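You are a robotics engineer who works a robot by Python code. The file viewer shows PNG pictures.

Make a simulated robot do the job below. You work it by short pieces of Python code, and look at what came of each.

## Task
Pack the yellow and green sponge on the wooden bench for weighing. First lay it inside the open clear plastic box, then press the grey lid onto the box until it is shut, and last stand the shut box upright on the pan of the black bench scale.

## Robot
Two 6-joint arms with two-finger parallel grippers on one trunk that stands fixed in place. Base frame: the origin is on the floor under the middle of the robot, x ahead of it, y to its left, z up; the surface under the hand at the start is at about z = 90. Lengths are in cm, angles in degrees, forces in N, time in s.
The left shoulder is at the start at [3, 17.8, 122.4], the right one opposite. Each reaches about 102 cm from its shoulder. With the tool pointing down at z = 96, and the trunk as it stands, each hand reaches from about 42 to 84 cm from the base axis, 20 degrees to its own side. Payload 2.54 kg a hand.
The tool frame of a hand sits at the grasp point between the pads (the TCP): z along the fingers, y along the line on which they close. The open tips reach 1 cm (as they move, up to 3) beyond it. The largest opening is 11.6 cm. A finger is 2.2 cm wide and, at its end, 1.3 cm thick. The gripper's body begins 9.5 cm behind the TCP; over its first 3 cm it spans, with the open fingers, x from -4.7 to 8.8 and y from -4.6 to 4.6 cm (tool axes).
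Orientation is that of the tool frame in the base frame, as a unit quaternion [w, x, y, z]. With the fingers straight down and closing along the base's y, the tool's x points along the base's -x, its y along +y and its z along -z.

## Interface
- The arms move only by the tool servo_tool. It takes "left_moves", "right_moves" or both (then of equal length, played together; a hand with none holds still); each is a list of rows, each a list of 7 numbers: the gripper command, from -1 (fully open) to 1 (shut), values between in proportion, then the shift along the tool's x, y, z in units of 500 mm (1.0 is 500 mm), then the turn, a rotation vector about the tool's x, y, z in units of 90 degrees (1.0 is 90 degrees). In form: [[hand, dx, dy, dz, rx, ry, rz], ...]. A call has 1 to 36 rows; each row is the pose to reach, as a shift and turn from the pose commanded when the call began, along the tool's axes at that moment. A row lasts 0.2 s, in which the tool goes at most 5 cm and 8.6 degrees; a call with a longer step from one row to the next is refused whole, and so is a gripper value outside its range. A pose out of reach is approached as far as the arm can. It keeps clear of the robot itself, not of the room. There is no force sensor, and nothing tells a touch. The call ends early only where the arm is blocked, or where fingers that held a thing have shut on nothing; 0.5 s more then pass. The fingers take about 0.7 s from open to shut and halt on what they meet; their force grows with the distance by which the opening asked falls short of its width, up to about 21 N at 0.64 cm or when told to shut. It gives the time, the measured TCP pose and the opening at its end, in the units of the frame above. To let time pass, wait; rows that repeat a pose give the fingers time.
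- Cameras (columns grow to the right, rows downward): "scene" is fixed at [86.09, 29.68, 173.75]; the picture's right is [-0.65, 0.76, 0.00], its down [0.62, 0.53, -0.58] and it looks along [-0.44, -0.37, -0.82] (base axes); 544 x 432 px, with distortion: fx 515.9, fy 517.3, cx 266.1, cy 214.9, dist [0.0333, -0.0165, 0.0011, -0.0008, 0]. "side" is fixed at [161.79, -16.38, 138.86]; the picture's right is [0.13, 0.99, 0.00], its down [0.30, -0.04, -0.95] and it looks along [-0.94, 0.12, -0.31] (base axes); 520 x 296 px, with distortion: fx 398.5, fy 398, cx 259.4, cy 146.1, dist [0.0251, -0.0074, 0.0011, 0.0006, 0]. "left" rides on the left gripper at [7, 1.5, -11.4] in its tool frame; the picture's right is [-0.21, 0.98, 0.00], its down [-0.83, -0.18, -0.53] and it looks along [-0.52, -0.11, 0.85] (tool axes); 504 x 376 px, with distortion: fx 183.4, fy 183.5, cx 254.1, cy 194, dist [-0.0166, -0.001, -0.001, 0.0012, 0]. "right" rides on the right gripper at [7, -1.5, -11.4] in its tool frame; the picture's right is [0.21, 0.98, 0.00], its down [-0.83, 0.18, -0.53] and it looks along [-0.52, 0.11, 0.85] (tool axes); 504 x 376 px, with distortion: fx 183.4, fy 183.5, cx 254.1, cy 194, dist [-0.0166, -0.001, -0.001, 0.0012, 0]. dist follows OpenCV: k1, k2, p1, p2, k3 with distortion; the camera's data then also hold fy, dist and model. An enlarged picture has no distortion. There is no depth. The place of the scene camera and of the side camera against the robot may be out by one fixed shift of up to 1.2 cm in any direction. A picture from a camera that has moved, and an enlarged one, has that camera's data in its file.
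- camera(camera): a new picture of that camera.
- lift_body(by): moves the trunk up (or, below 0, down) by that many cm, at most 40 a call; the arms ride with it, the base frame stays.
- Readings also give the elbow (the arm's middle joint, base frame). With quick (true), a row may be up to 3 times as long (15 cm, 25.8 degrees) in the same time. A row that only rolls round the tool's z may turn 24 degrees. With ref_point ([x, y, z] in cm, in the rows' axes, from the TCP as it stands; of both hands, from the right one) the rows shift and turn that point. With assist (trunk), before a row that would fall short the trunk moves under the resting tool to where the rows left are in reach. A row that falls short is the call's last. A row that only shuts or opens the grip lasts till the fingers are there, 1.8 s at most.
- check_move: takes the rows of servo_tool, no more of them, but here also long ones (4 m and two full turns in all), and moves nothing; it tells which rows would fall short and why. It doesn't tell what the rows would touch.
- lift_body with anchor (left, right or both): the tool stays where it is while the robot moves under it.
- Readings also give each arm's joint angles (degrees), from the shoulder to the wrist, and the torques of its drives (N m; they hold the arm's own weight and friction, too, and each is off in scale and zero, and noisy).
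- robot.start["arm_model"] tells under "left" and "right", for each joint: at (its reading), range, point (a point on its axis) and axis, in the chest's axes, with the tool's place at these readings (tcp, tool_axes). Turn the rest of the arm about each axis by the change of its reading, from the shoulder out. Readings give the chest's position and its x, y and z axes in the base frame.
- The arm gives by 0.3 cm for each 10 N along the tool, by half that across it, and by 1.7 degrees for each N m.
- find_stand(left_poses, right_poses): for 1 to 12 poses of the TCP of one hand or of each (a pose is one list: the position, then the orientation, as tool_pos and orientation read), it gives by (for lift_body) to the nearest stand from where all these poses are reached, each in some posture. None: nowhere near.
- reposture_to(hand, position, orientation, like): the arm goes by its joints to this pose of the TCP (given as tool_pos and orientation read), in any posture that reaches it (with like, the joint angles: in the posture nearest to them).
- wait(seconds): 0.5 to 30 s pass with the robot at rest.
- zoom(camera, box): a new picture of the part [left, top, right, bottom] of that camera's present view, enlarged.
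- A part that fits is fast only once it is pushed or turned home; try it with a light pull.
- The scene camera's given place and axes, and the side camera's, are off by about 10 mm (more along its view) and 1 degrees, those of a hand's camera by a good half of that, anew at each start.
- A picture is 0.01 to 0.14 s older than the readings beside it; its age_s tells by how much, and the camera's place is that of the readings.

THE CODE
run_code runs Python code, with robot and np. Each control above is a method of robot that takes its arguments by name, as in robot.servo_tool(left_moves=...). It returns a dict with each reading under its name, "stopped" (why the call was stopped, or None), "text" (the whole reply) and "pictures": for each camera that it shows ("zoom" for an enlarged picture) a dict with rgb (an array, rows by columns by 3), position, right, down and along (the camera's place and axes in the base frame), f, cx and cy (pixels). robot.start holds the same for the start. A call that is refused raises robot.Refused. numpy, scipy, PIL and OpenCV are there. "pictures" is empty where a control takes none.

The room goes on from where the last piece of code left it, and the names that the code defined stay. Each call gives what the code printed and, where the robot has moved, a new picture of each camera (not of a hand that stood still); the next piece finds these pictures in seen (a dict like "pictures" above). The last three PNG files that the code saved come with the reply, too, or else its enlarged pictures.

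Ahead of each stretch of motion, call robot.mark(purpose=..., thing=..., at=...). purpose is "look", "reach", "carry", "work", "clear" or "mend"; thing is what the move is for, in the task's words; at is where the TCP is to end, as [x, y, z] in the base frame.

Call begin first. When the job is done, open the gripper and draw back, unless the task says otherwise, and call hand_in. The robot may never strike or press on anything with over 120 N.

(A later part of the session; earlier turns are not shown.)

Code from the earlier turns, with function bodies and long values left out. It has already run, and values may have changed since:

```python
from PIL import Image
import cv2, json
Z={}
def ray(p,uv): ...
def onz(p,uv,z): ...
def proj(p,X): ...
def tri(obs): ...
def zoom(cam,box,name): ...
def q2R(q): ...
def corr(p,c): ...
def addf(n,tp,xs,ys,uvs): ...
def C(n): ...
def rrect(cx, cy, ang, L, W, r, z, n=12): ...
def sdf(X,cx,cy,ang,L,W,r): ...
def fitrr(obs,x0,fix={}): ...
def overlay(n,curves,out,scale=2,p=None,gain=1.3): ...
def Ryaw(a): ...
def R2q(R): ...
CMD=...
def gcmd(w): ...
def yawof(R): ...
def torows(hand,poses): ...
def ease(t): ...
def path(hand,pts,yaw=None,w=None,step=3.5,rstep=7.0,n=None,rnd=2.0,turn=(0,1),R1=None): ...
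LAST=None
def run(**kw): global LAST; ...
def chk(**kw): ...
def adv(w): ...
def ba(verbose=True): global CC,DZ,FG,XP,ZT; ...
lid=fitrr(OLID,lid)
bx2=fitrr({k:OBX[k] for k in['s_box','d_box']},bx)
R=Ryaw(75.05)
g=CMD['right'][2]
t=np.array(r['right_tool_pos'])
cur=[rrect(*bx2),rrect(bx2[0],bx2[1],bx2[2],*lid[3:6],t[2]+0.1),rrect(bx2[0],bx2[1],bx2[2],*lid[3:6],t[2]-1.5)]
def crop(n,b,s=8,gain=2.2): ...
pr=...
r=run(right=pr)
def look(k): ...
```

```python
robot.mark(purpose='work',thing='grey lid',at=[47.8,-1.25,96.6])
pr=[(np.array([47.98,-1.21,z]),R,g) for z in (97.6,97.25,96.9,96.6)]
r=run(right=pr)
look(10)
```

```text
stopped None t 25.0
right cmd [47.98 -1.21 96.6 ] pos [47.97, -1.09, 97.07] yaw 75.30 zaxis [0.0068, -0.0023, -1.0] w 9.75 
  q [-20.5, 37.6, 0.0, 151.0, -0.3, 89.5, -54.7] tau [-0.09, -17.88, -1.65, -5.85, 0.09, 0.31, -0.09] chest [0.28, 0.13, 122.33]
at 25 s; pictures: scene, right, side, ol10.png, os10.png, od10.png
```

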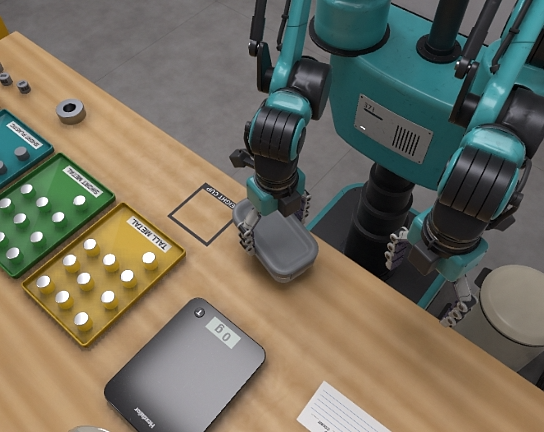

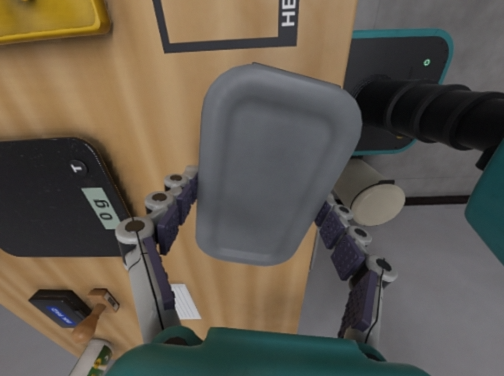

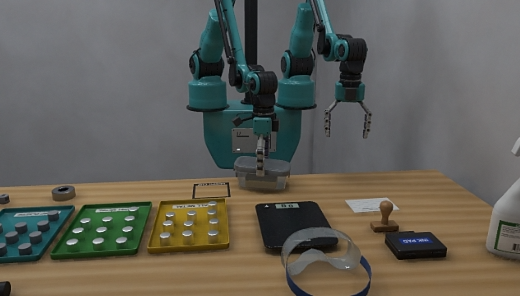

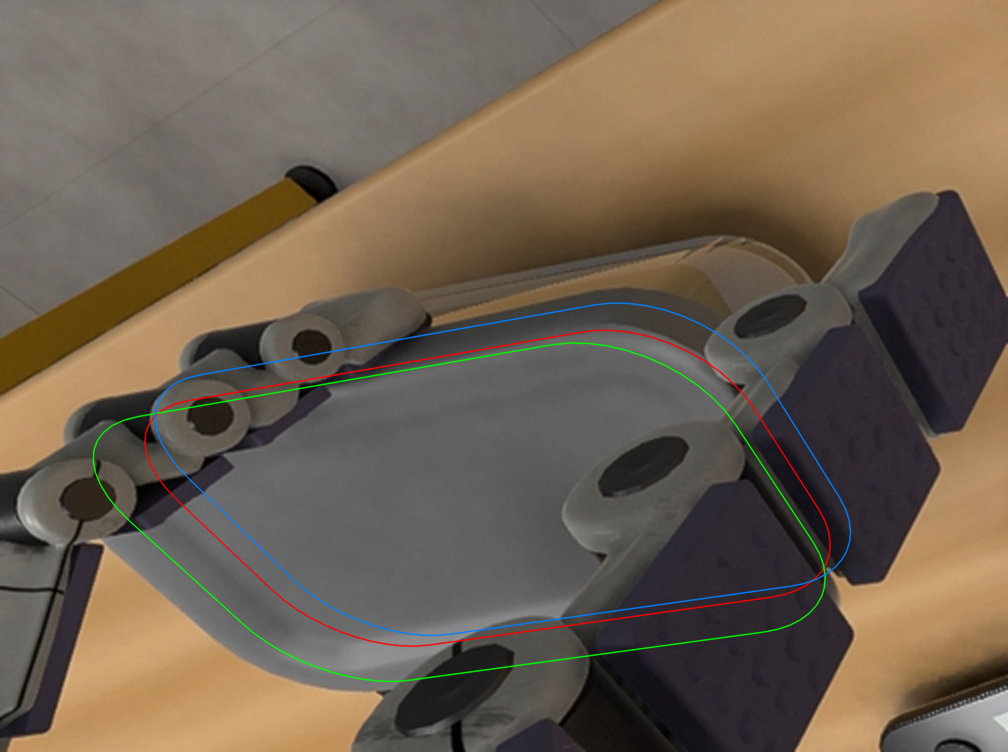

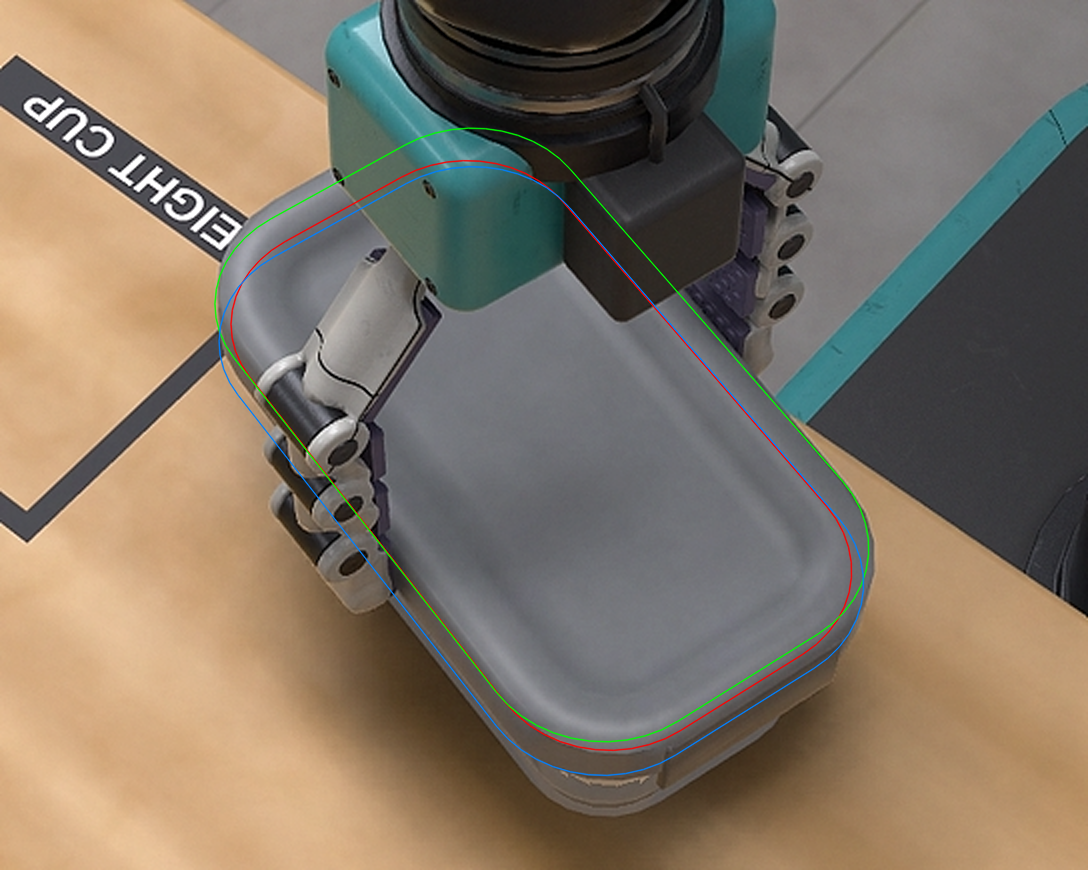

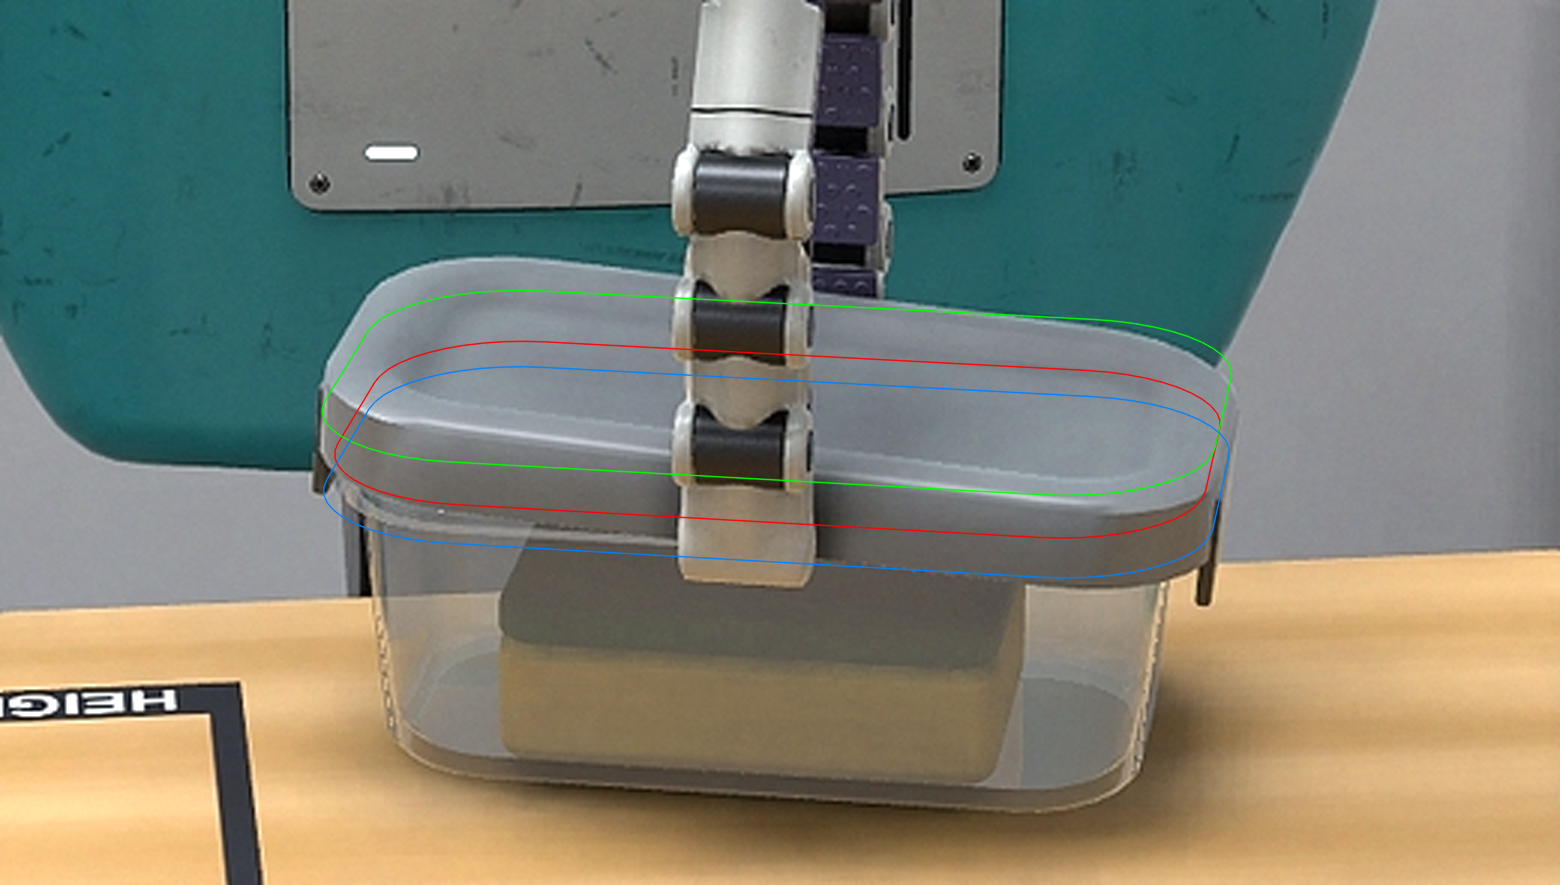

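```python
Image.fromarray(np.vstack([np.hstack([crop(n,[90,125,190,215],7),crop(n,[330,125,430,215],7)]) for n in['d9','d10']])).save('c3.png')
Image.fromarray(np.vstack([np.hstack([crop(n,[85,80,215,240],4,1.6),crop(n,[240,255,450,415],4,1.6)]) for n in['s9','s10']])).save('c4.png')
zoom('right',[110,10,450,290],'r10');
```

```text
at 25 s; pictures: c3.png, c4.png, r10.png
```

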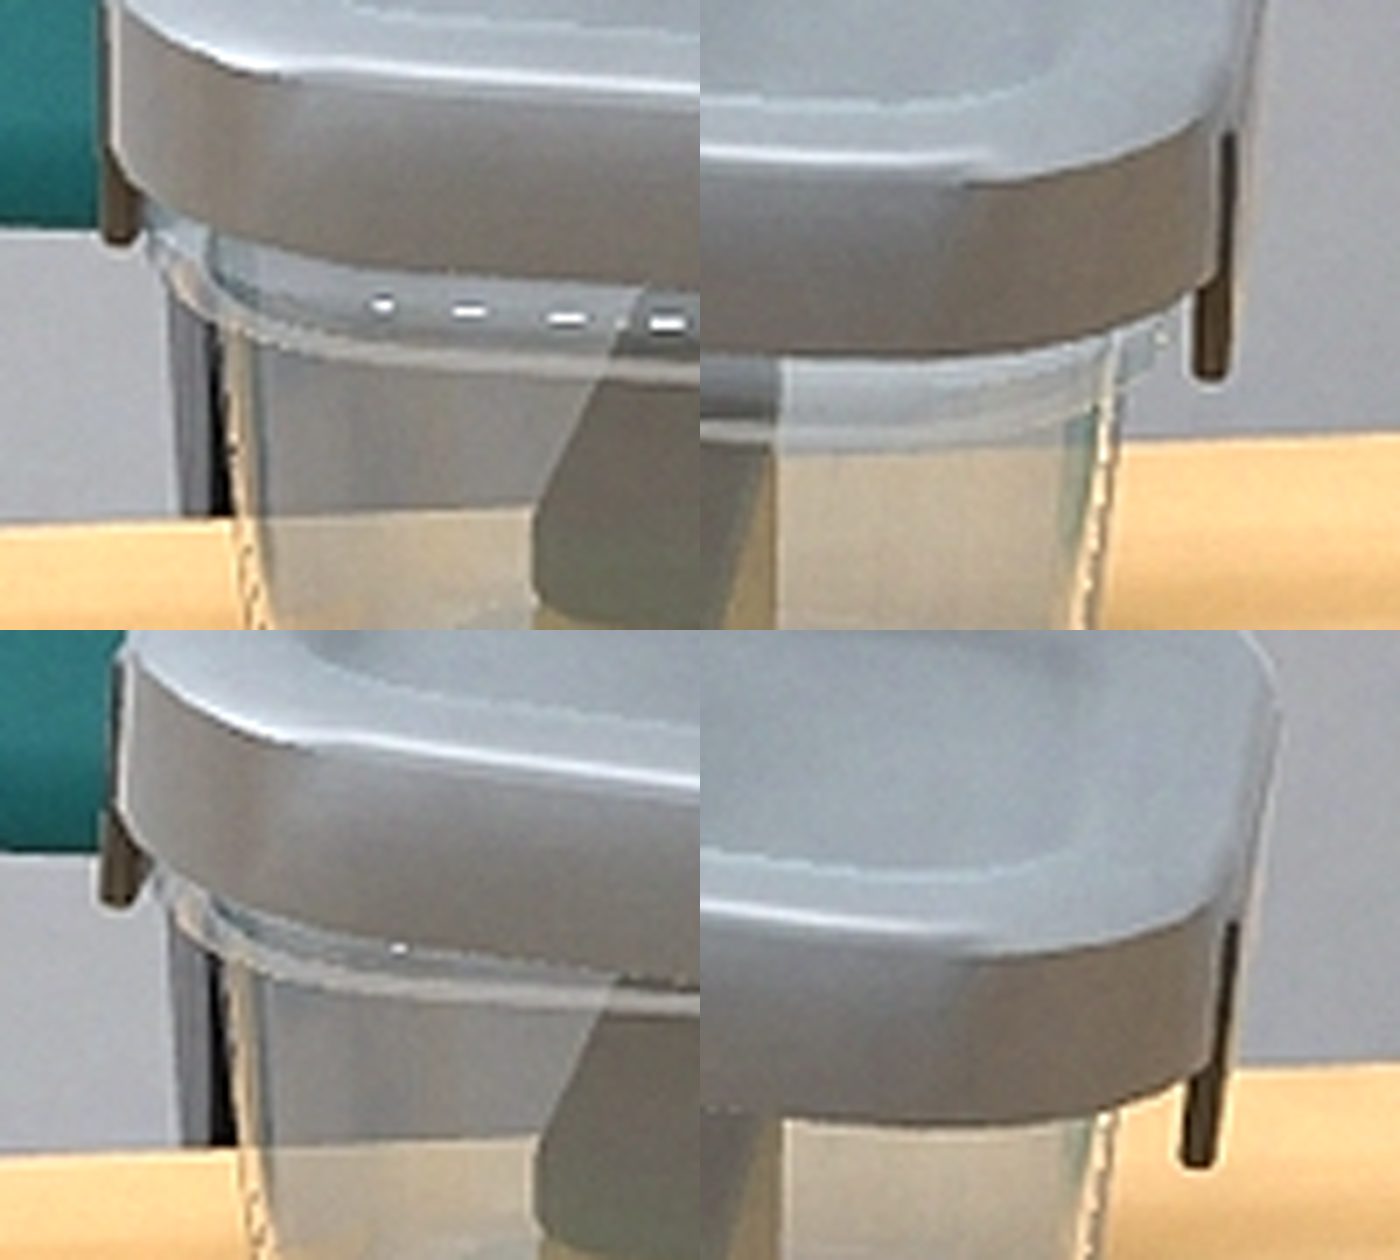

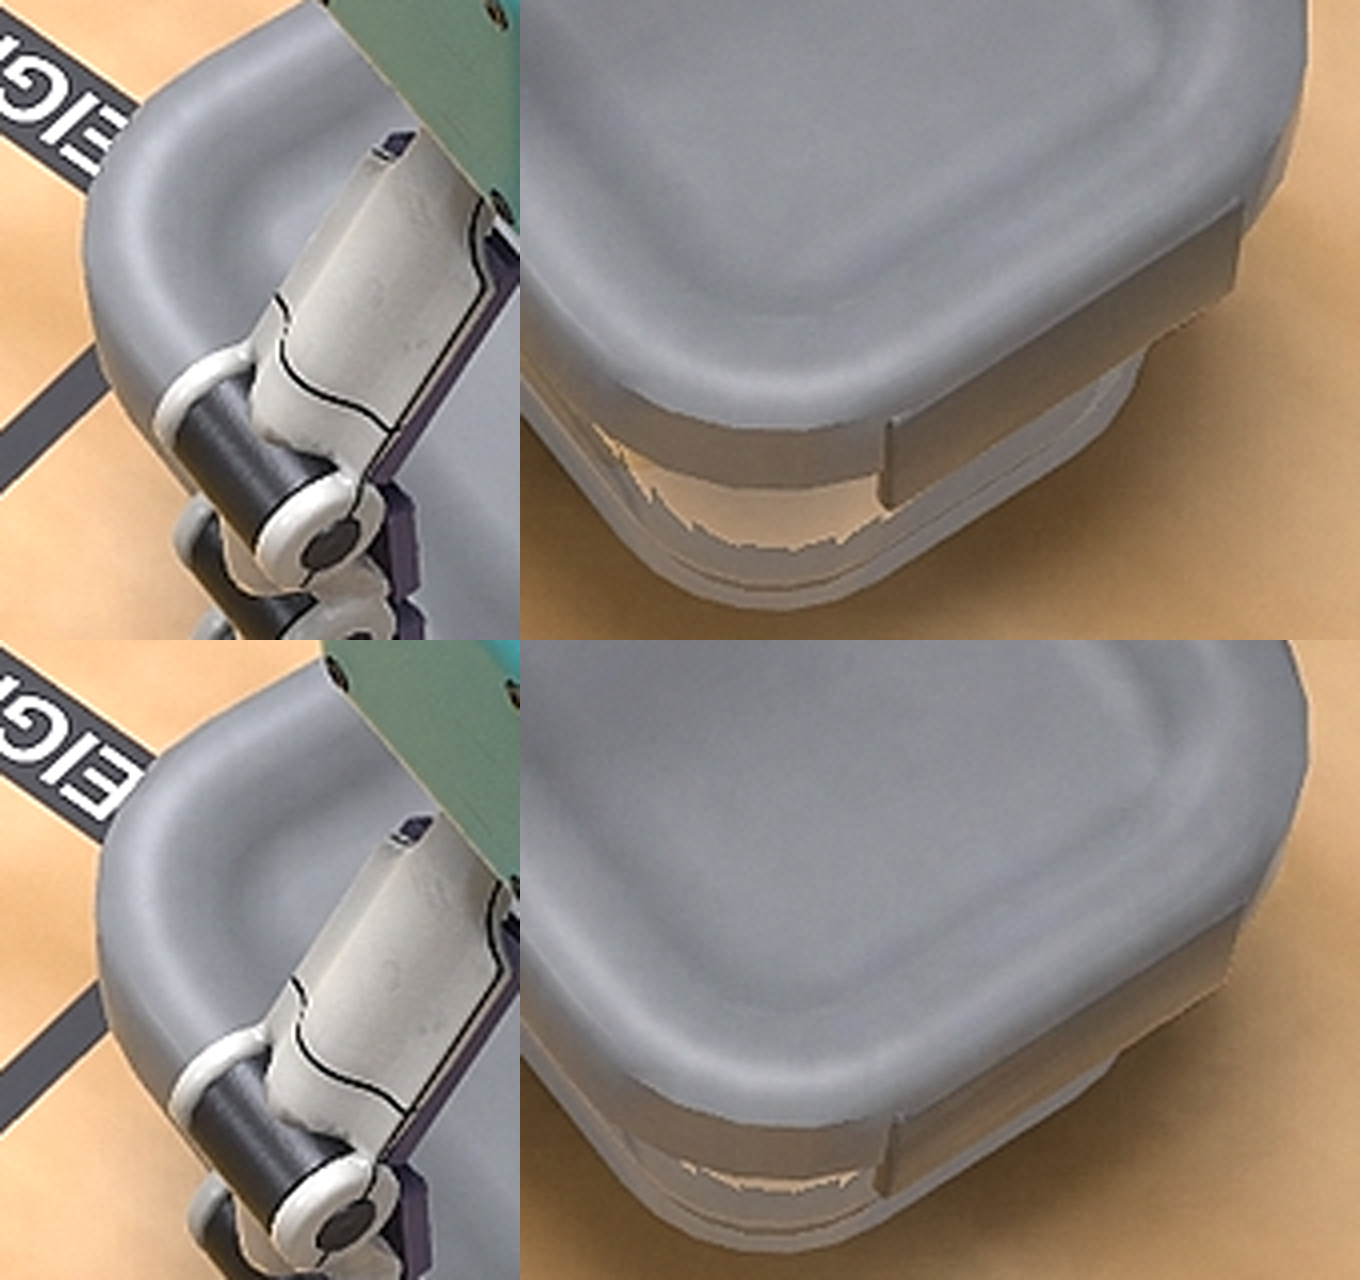

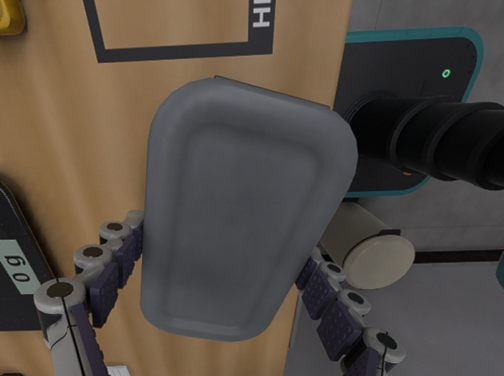

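```python
robot.mark(purpose='mend',thing='grey lid',at=[47.75,-1.5,96.7])
pr=[(np.array(p),R,g) for p in [(47.97,-1.25,97.3),(47.93,-1.46,97.3),(47.92,-1.5,97.2),(47.92,-1.5,96.9),(47.92,-1.5,96.6),(47.92,-1.5,96.35)]]
r=run(right=pr)
look(11)
```

```text
stopped None t 26.5
right cmd [47.92 -1.5  96.35] pos [47.82, -1.38, 96.66] yaw 75.05 zaxis [-0.0005, 0.0072, -1.0] w 9.73 
  q [-19.8, 38.2, 0.0, 151.5, 0.4, 89.7, -55.3] tau [-0.78, -18.67, -0.9, -8.05, 0.1, -0.01, -0.05] chest [0.31, -0.02, 122.23]
at 27 s; pictures: scene, right, side, ol11.png, os11.png, od11.png
```

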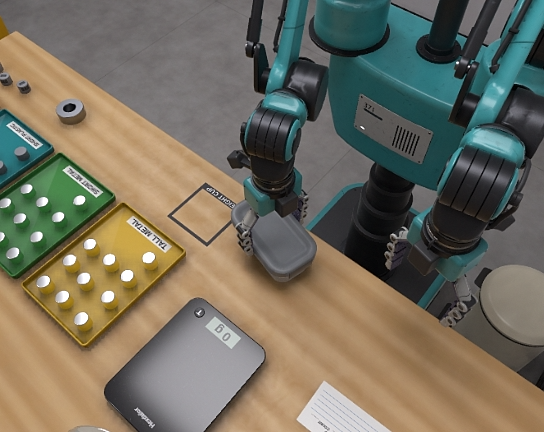

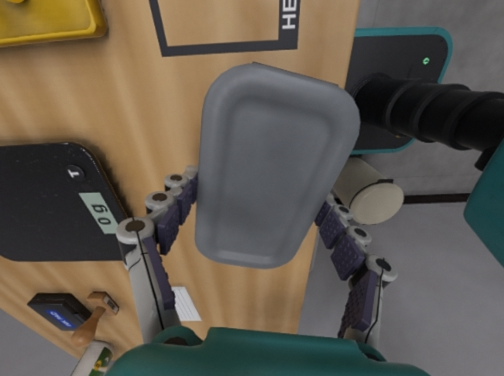

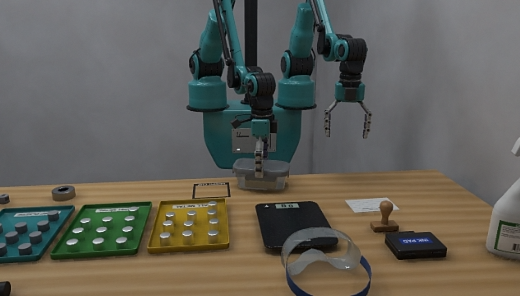

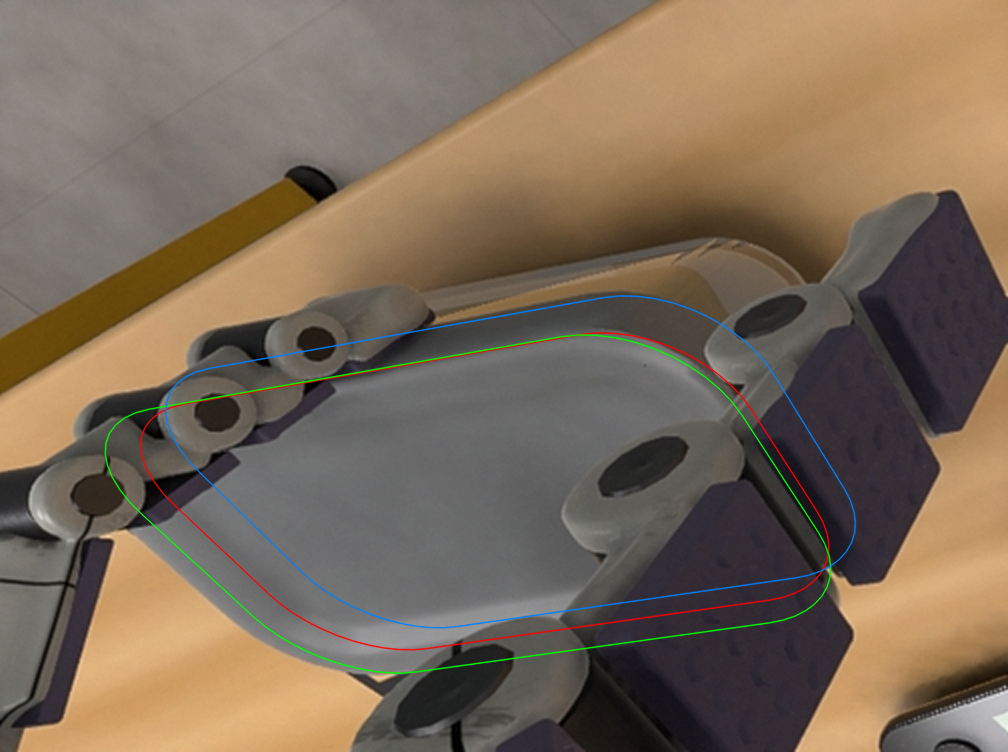

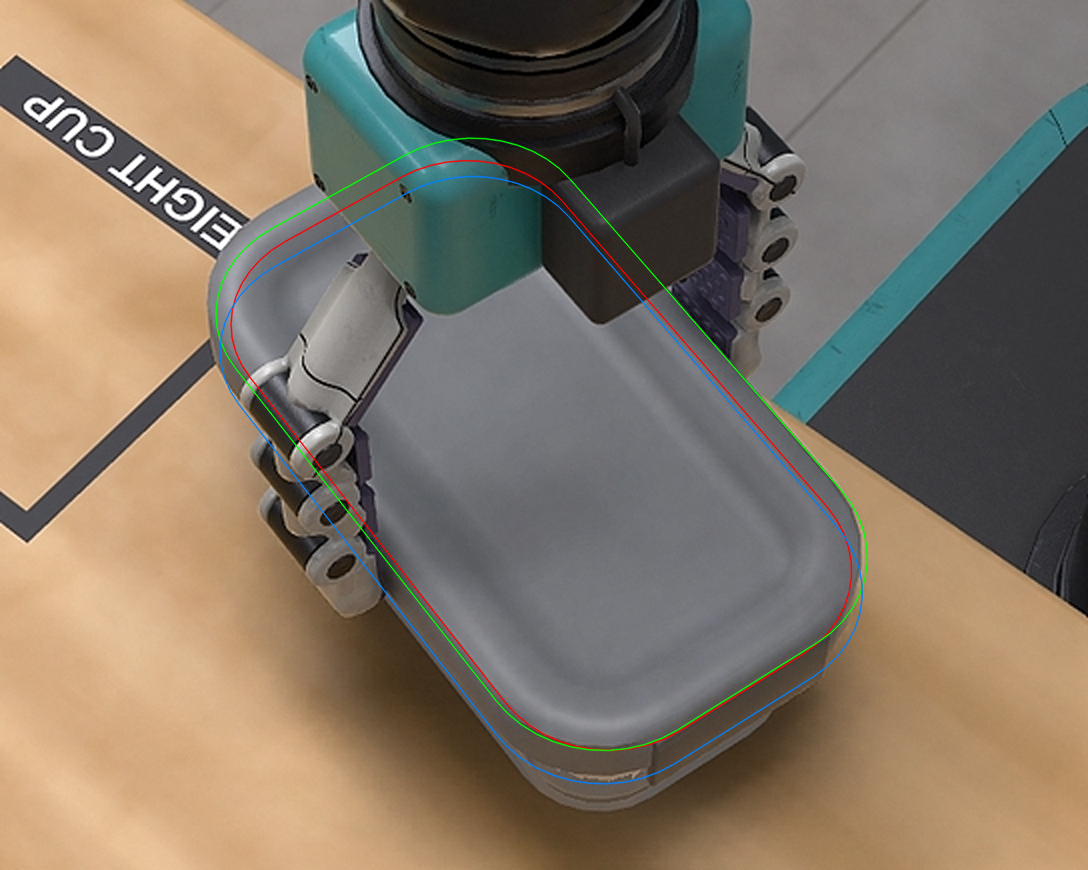

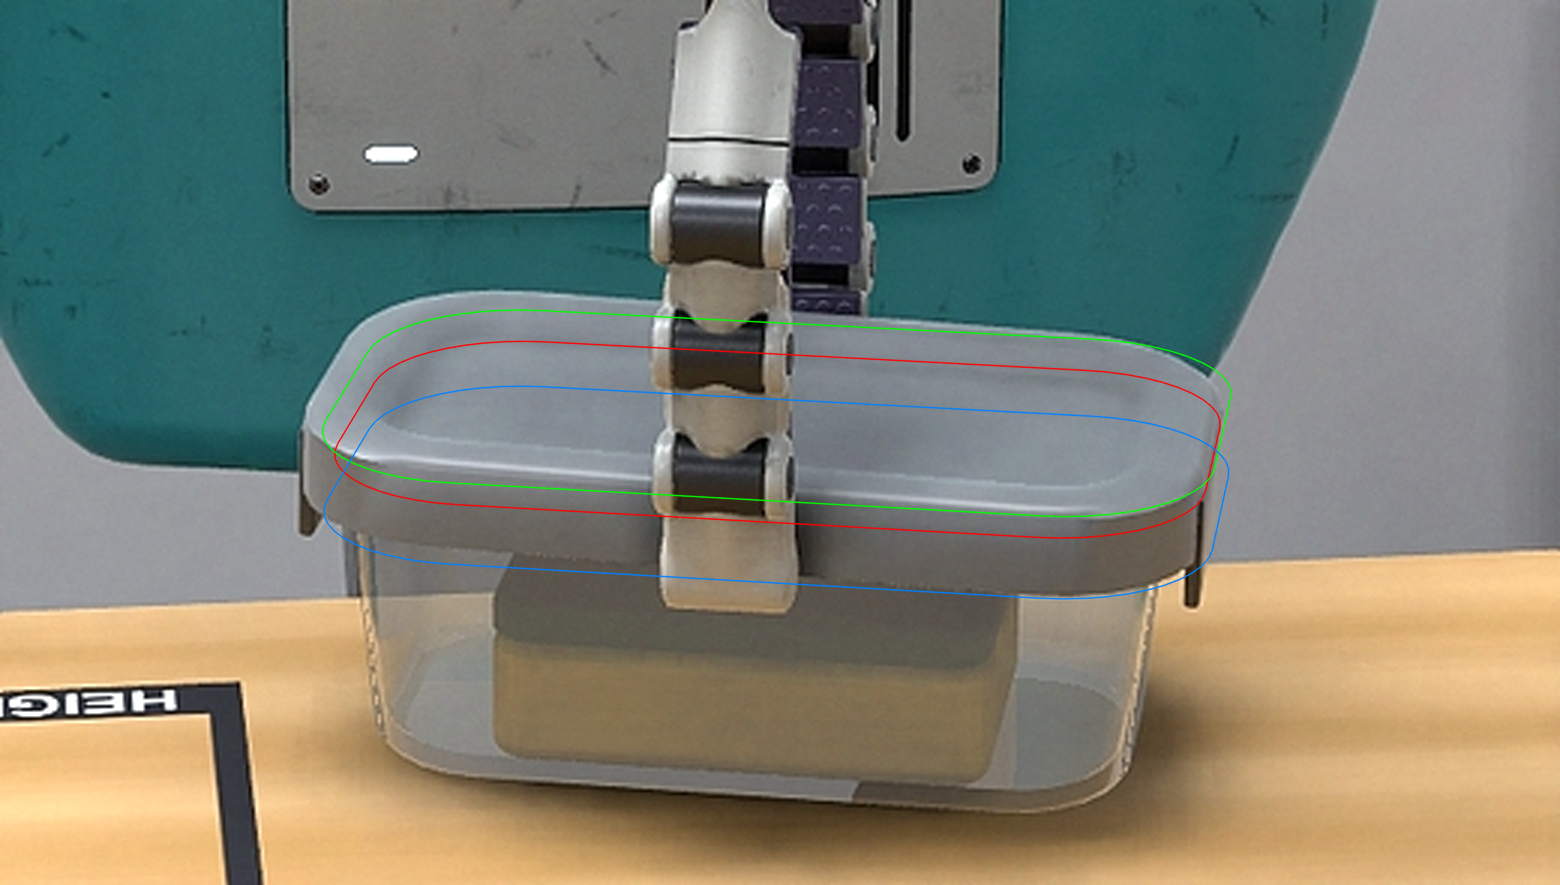

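```python
robot.mark(purpose='work',thing='grey lid',at=[47.8,-1.4,96.2])
pr=[(np.array([47.92,-1.5,z]),R,g) for z in (96.05,95.75,95.45,95.15)]
r=run(right=pr)
look(12)
```

```text
stopped None t 27.7
right cmd [47.92 -1.5  95.15] pos [47.91, -1.54, 95.82] yaw 75.05 zaxis [-0.0004, -0.0028, -1.0] w 9.73 
  q [-20.0, 39.8, 0.0, 152.9, -0.1, 89.9, -55.1] tau [-1.01, -18.6, -0.95, -6.26, 0.57, 0.26, -0.03] chest [0.27, -0.02, 122.23]
at 28 s; pictures: scene, right, side, ol12.png, os12.png, od12.png
```

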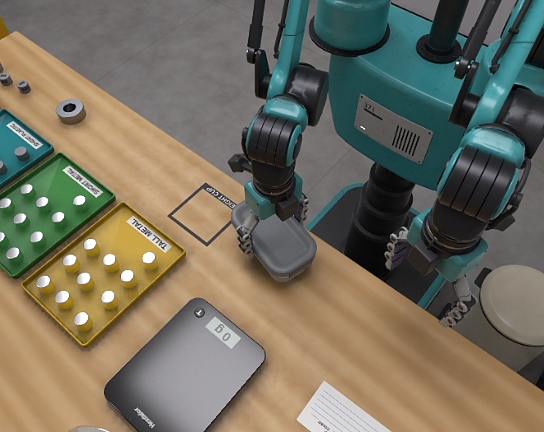

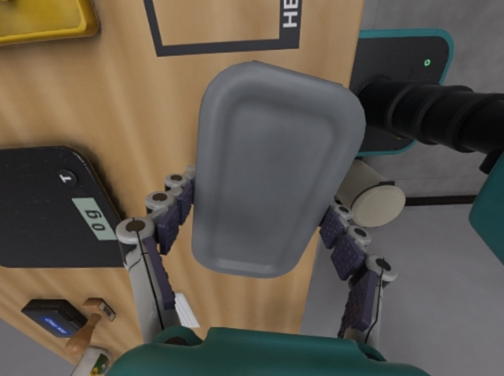

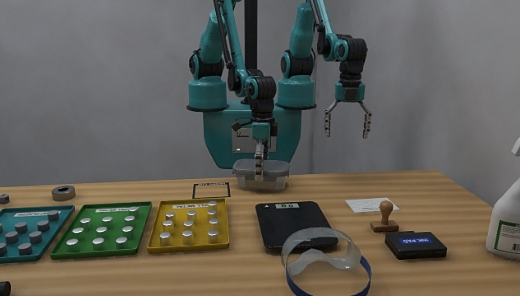

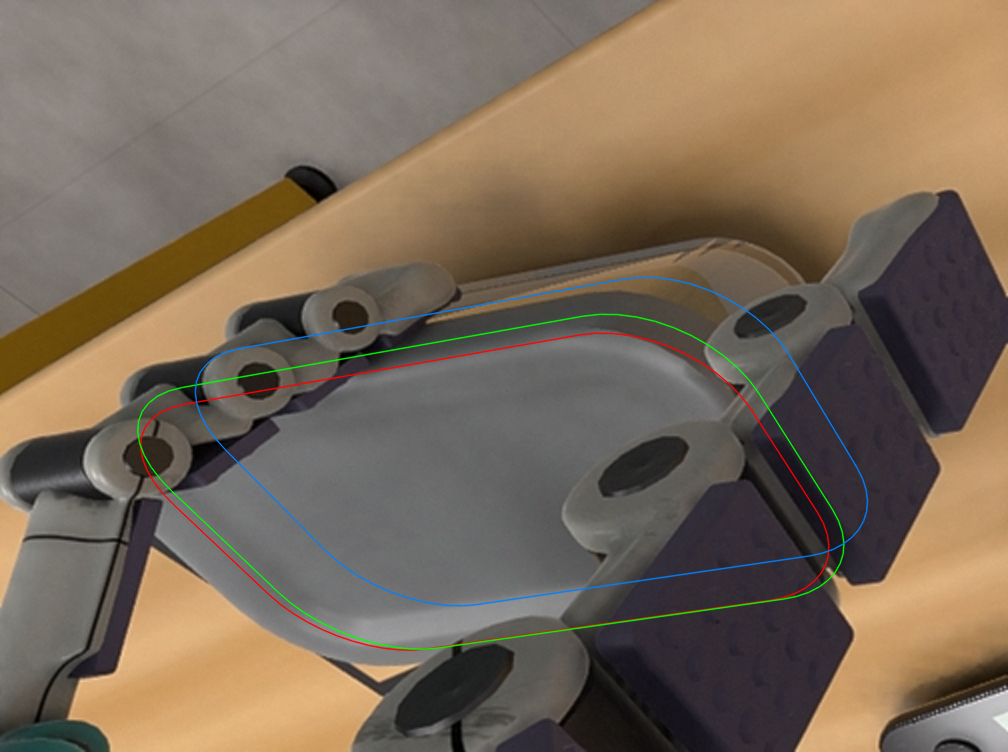

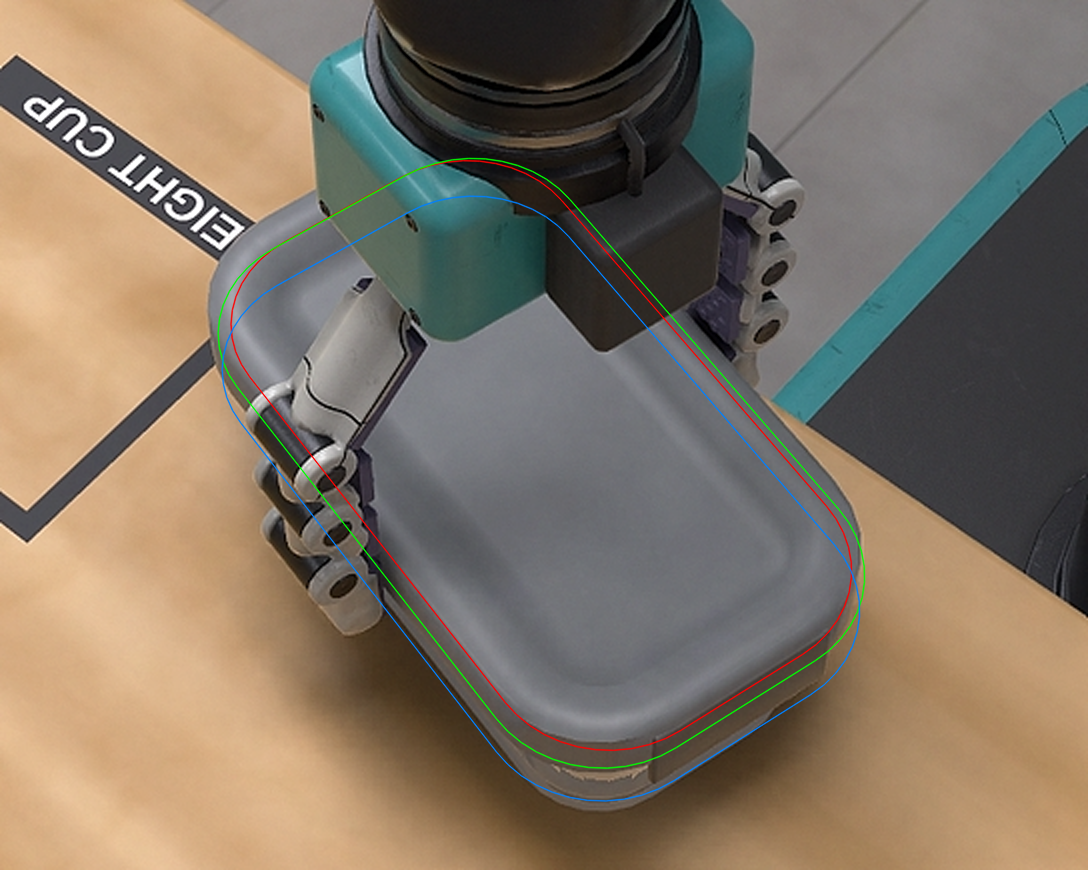

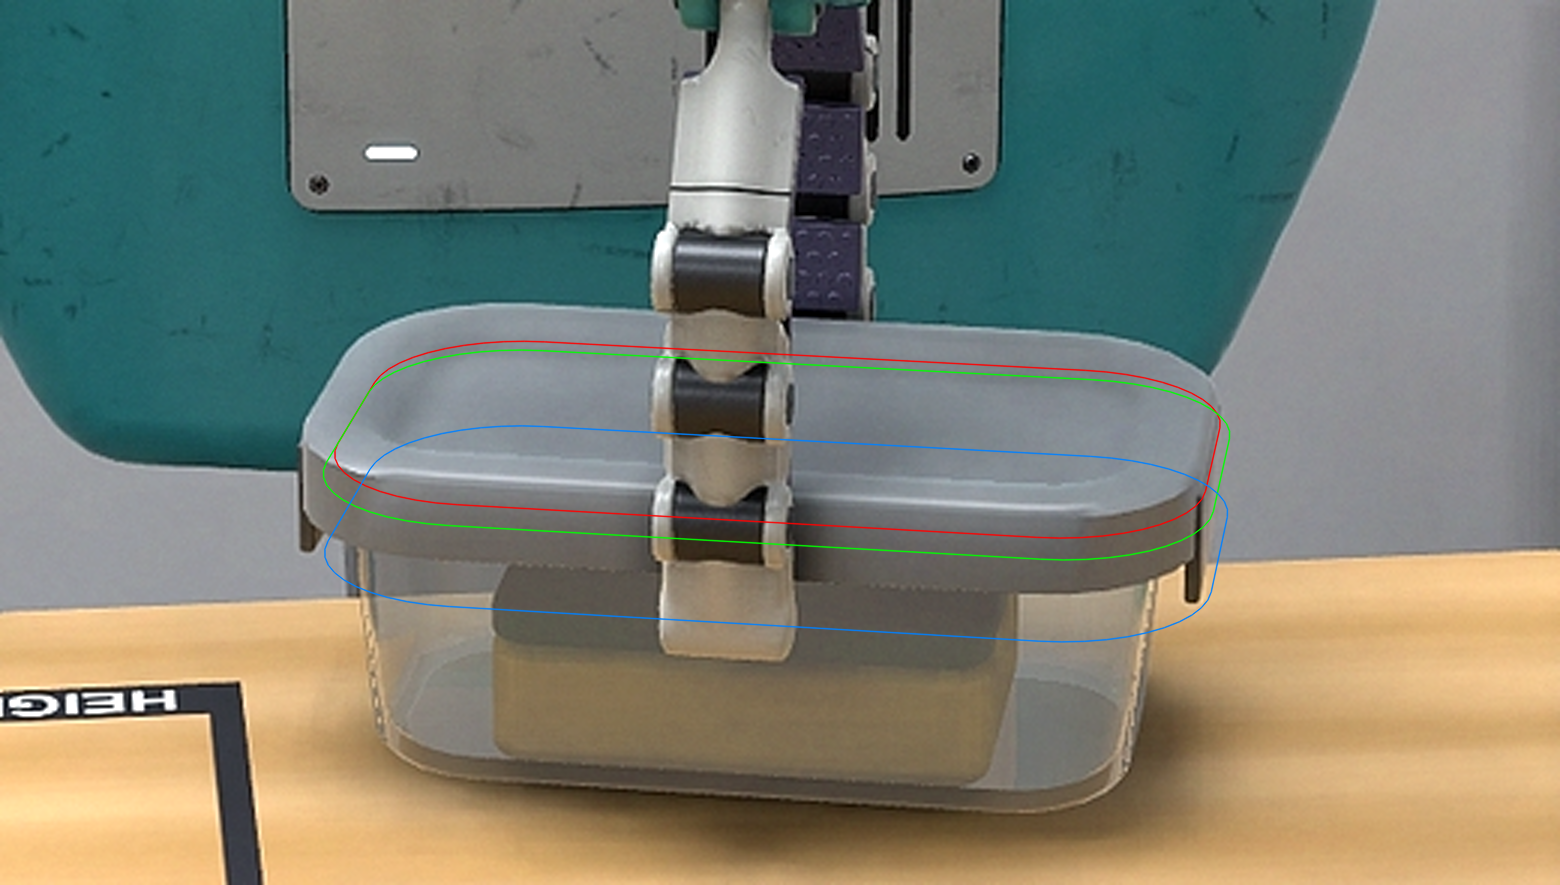

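```python
robot.mark(purpose='clear',thing='grey lid',at=[47.85,-1.5,100.9])
P=lambda z:np.array([47.92,-1.5,z])
go=gcmd(10.8)
r=run(right=[(P(95.6),R,g),(P(95.6),R,go),(P(96.8),R,go),(P(98.5),R,go),(P(100.0),R,go),(P(100.8),R,gcmd(9)),(P(100.8),R,1.0)])
robot.mark(purpose='work',thing='grey lid',at=[47.85,-1.5,99.4])
r=run(right=[(P(z),R,1.0) for z in (100.2,99.7,99.3,98.9,98.5)])
zoom('side',[220,140,305,195],'d13'); zoom('scene',[220,175,330,290],'s13')
Image.fromarray(np.vstack([crop(n,[60,20,460,285],3,1.9) for n in['d12','d13']])).save('c5.png')
```

```text
stopped None t 30.5
right cmd [ 47.92  -1.5  100.8 ] pos [47.74, -1.46, 100.97] yaw 75.05 zaxis [0.0012, -0.0016, -1.0] w 0.01 
  q [-20.1, 31.7, 0.0, 145.0, 0.0, 89.8, -55.0] tau [-0.32, -19.65, -1.16, -9.62, 0.26, 0.08, -0.02] chest [0.35, -0.01, 122.22]
stopped None t 31.8
right cmd [47.92 -1.5  98.5 ] pos [47.8, -1.48, 98.97] yaw 75.05 zaxis [0.0028, -0.0004, -1.0] w 0.01 
  q [-20.0, 34.6, 0.0, 148.0, 0.0, 89.8, -55.1] tau [-0.04, -17.76, -0.47, -6.5, 0.2, 0.16, -0.08] chest [0.27, -0.0, 122.24]
at 32 s; pictures: scene, right, side, d13.png, s13.png, c5.png
```

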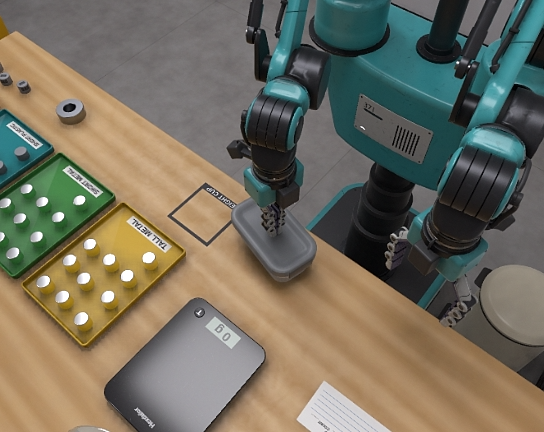

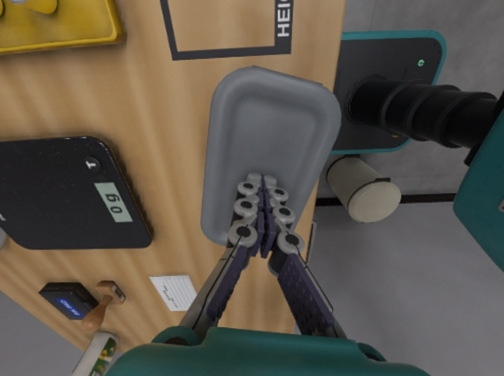

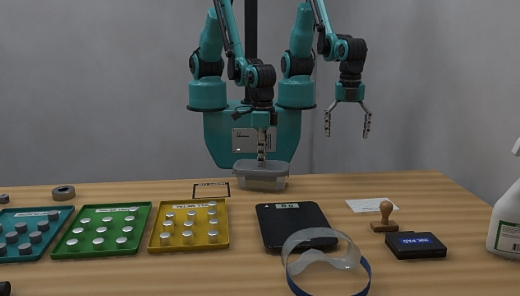

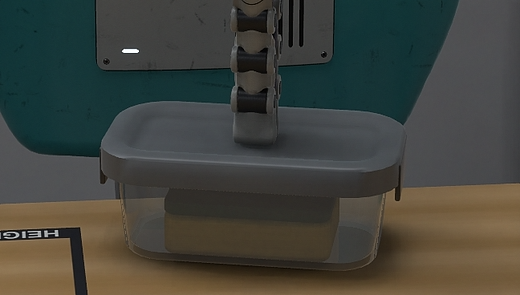

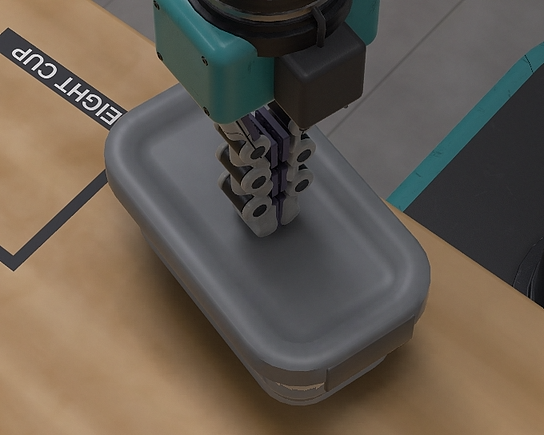

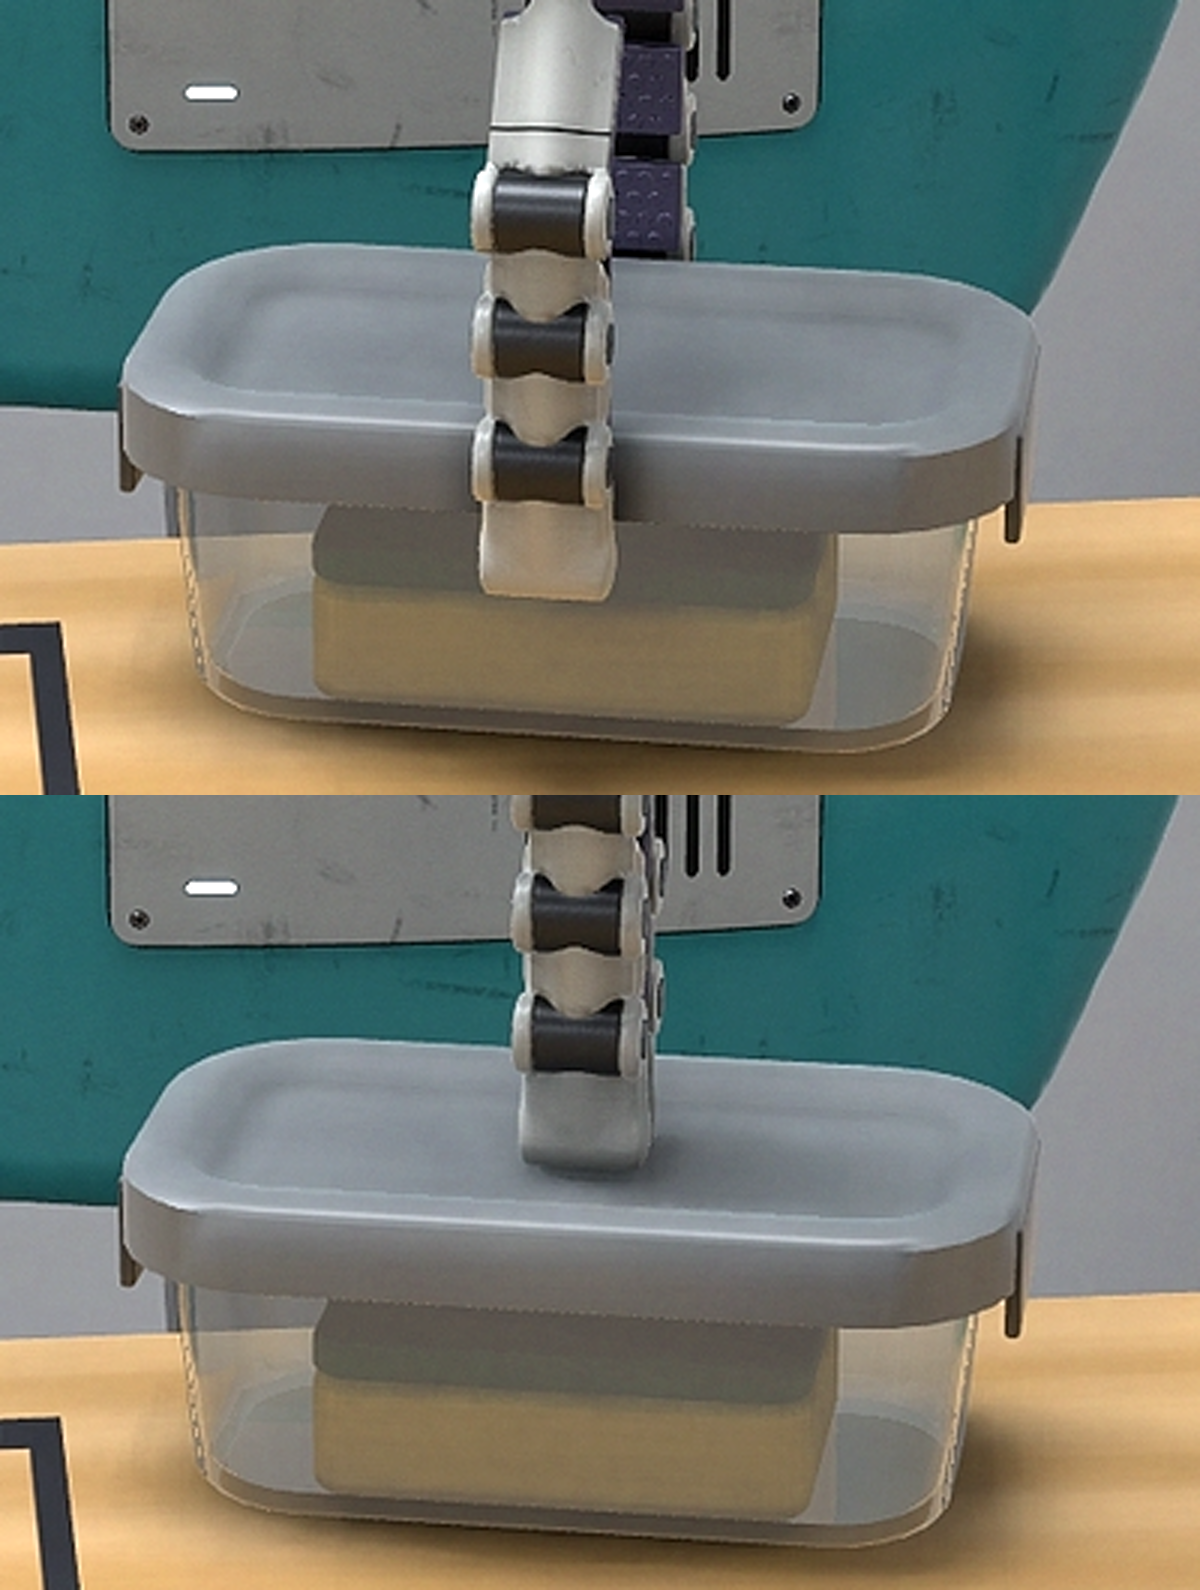

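```python
robot.mark(purpose='work',thing='grey lid',at=[47.8,-1.5,98.8])
r=run(right=[(P(z),R,1.0) for z in (98.2,97.9,97.6,97.3)])
zoom('side',[220,140,305,195],'d14'); zoom('scene',[220,175,330,290],'s14')
Image.fromarray(np.vstack([crop(n,[60,20,460,285],3,1.9) for n in['d13','d14']])).save('c6.png')
```

```text
stopped None t 32.9
right cmd [47.92 -1.5  97.3 ] pos [47.71, -1.71, 99.1] yaw 75.14 zaxis [0.0044, 0.0009, -1.0] w 0.01 
  q [-19.9, 35.0, 0.0, 148.2, -0.1, 89.7, -55.2] tau [-1.43, -11.83, -1.18, 0.13, 0.33, 0.69, -0.05] chest [-0.07, 0.12, 122.23]
at 33 s; pictures: scene, side, d14.png, s14.png, c6.png
```

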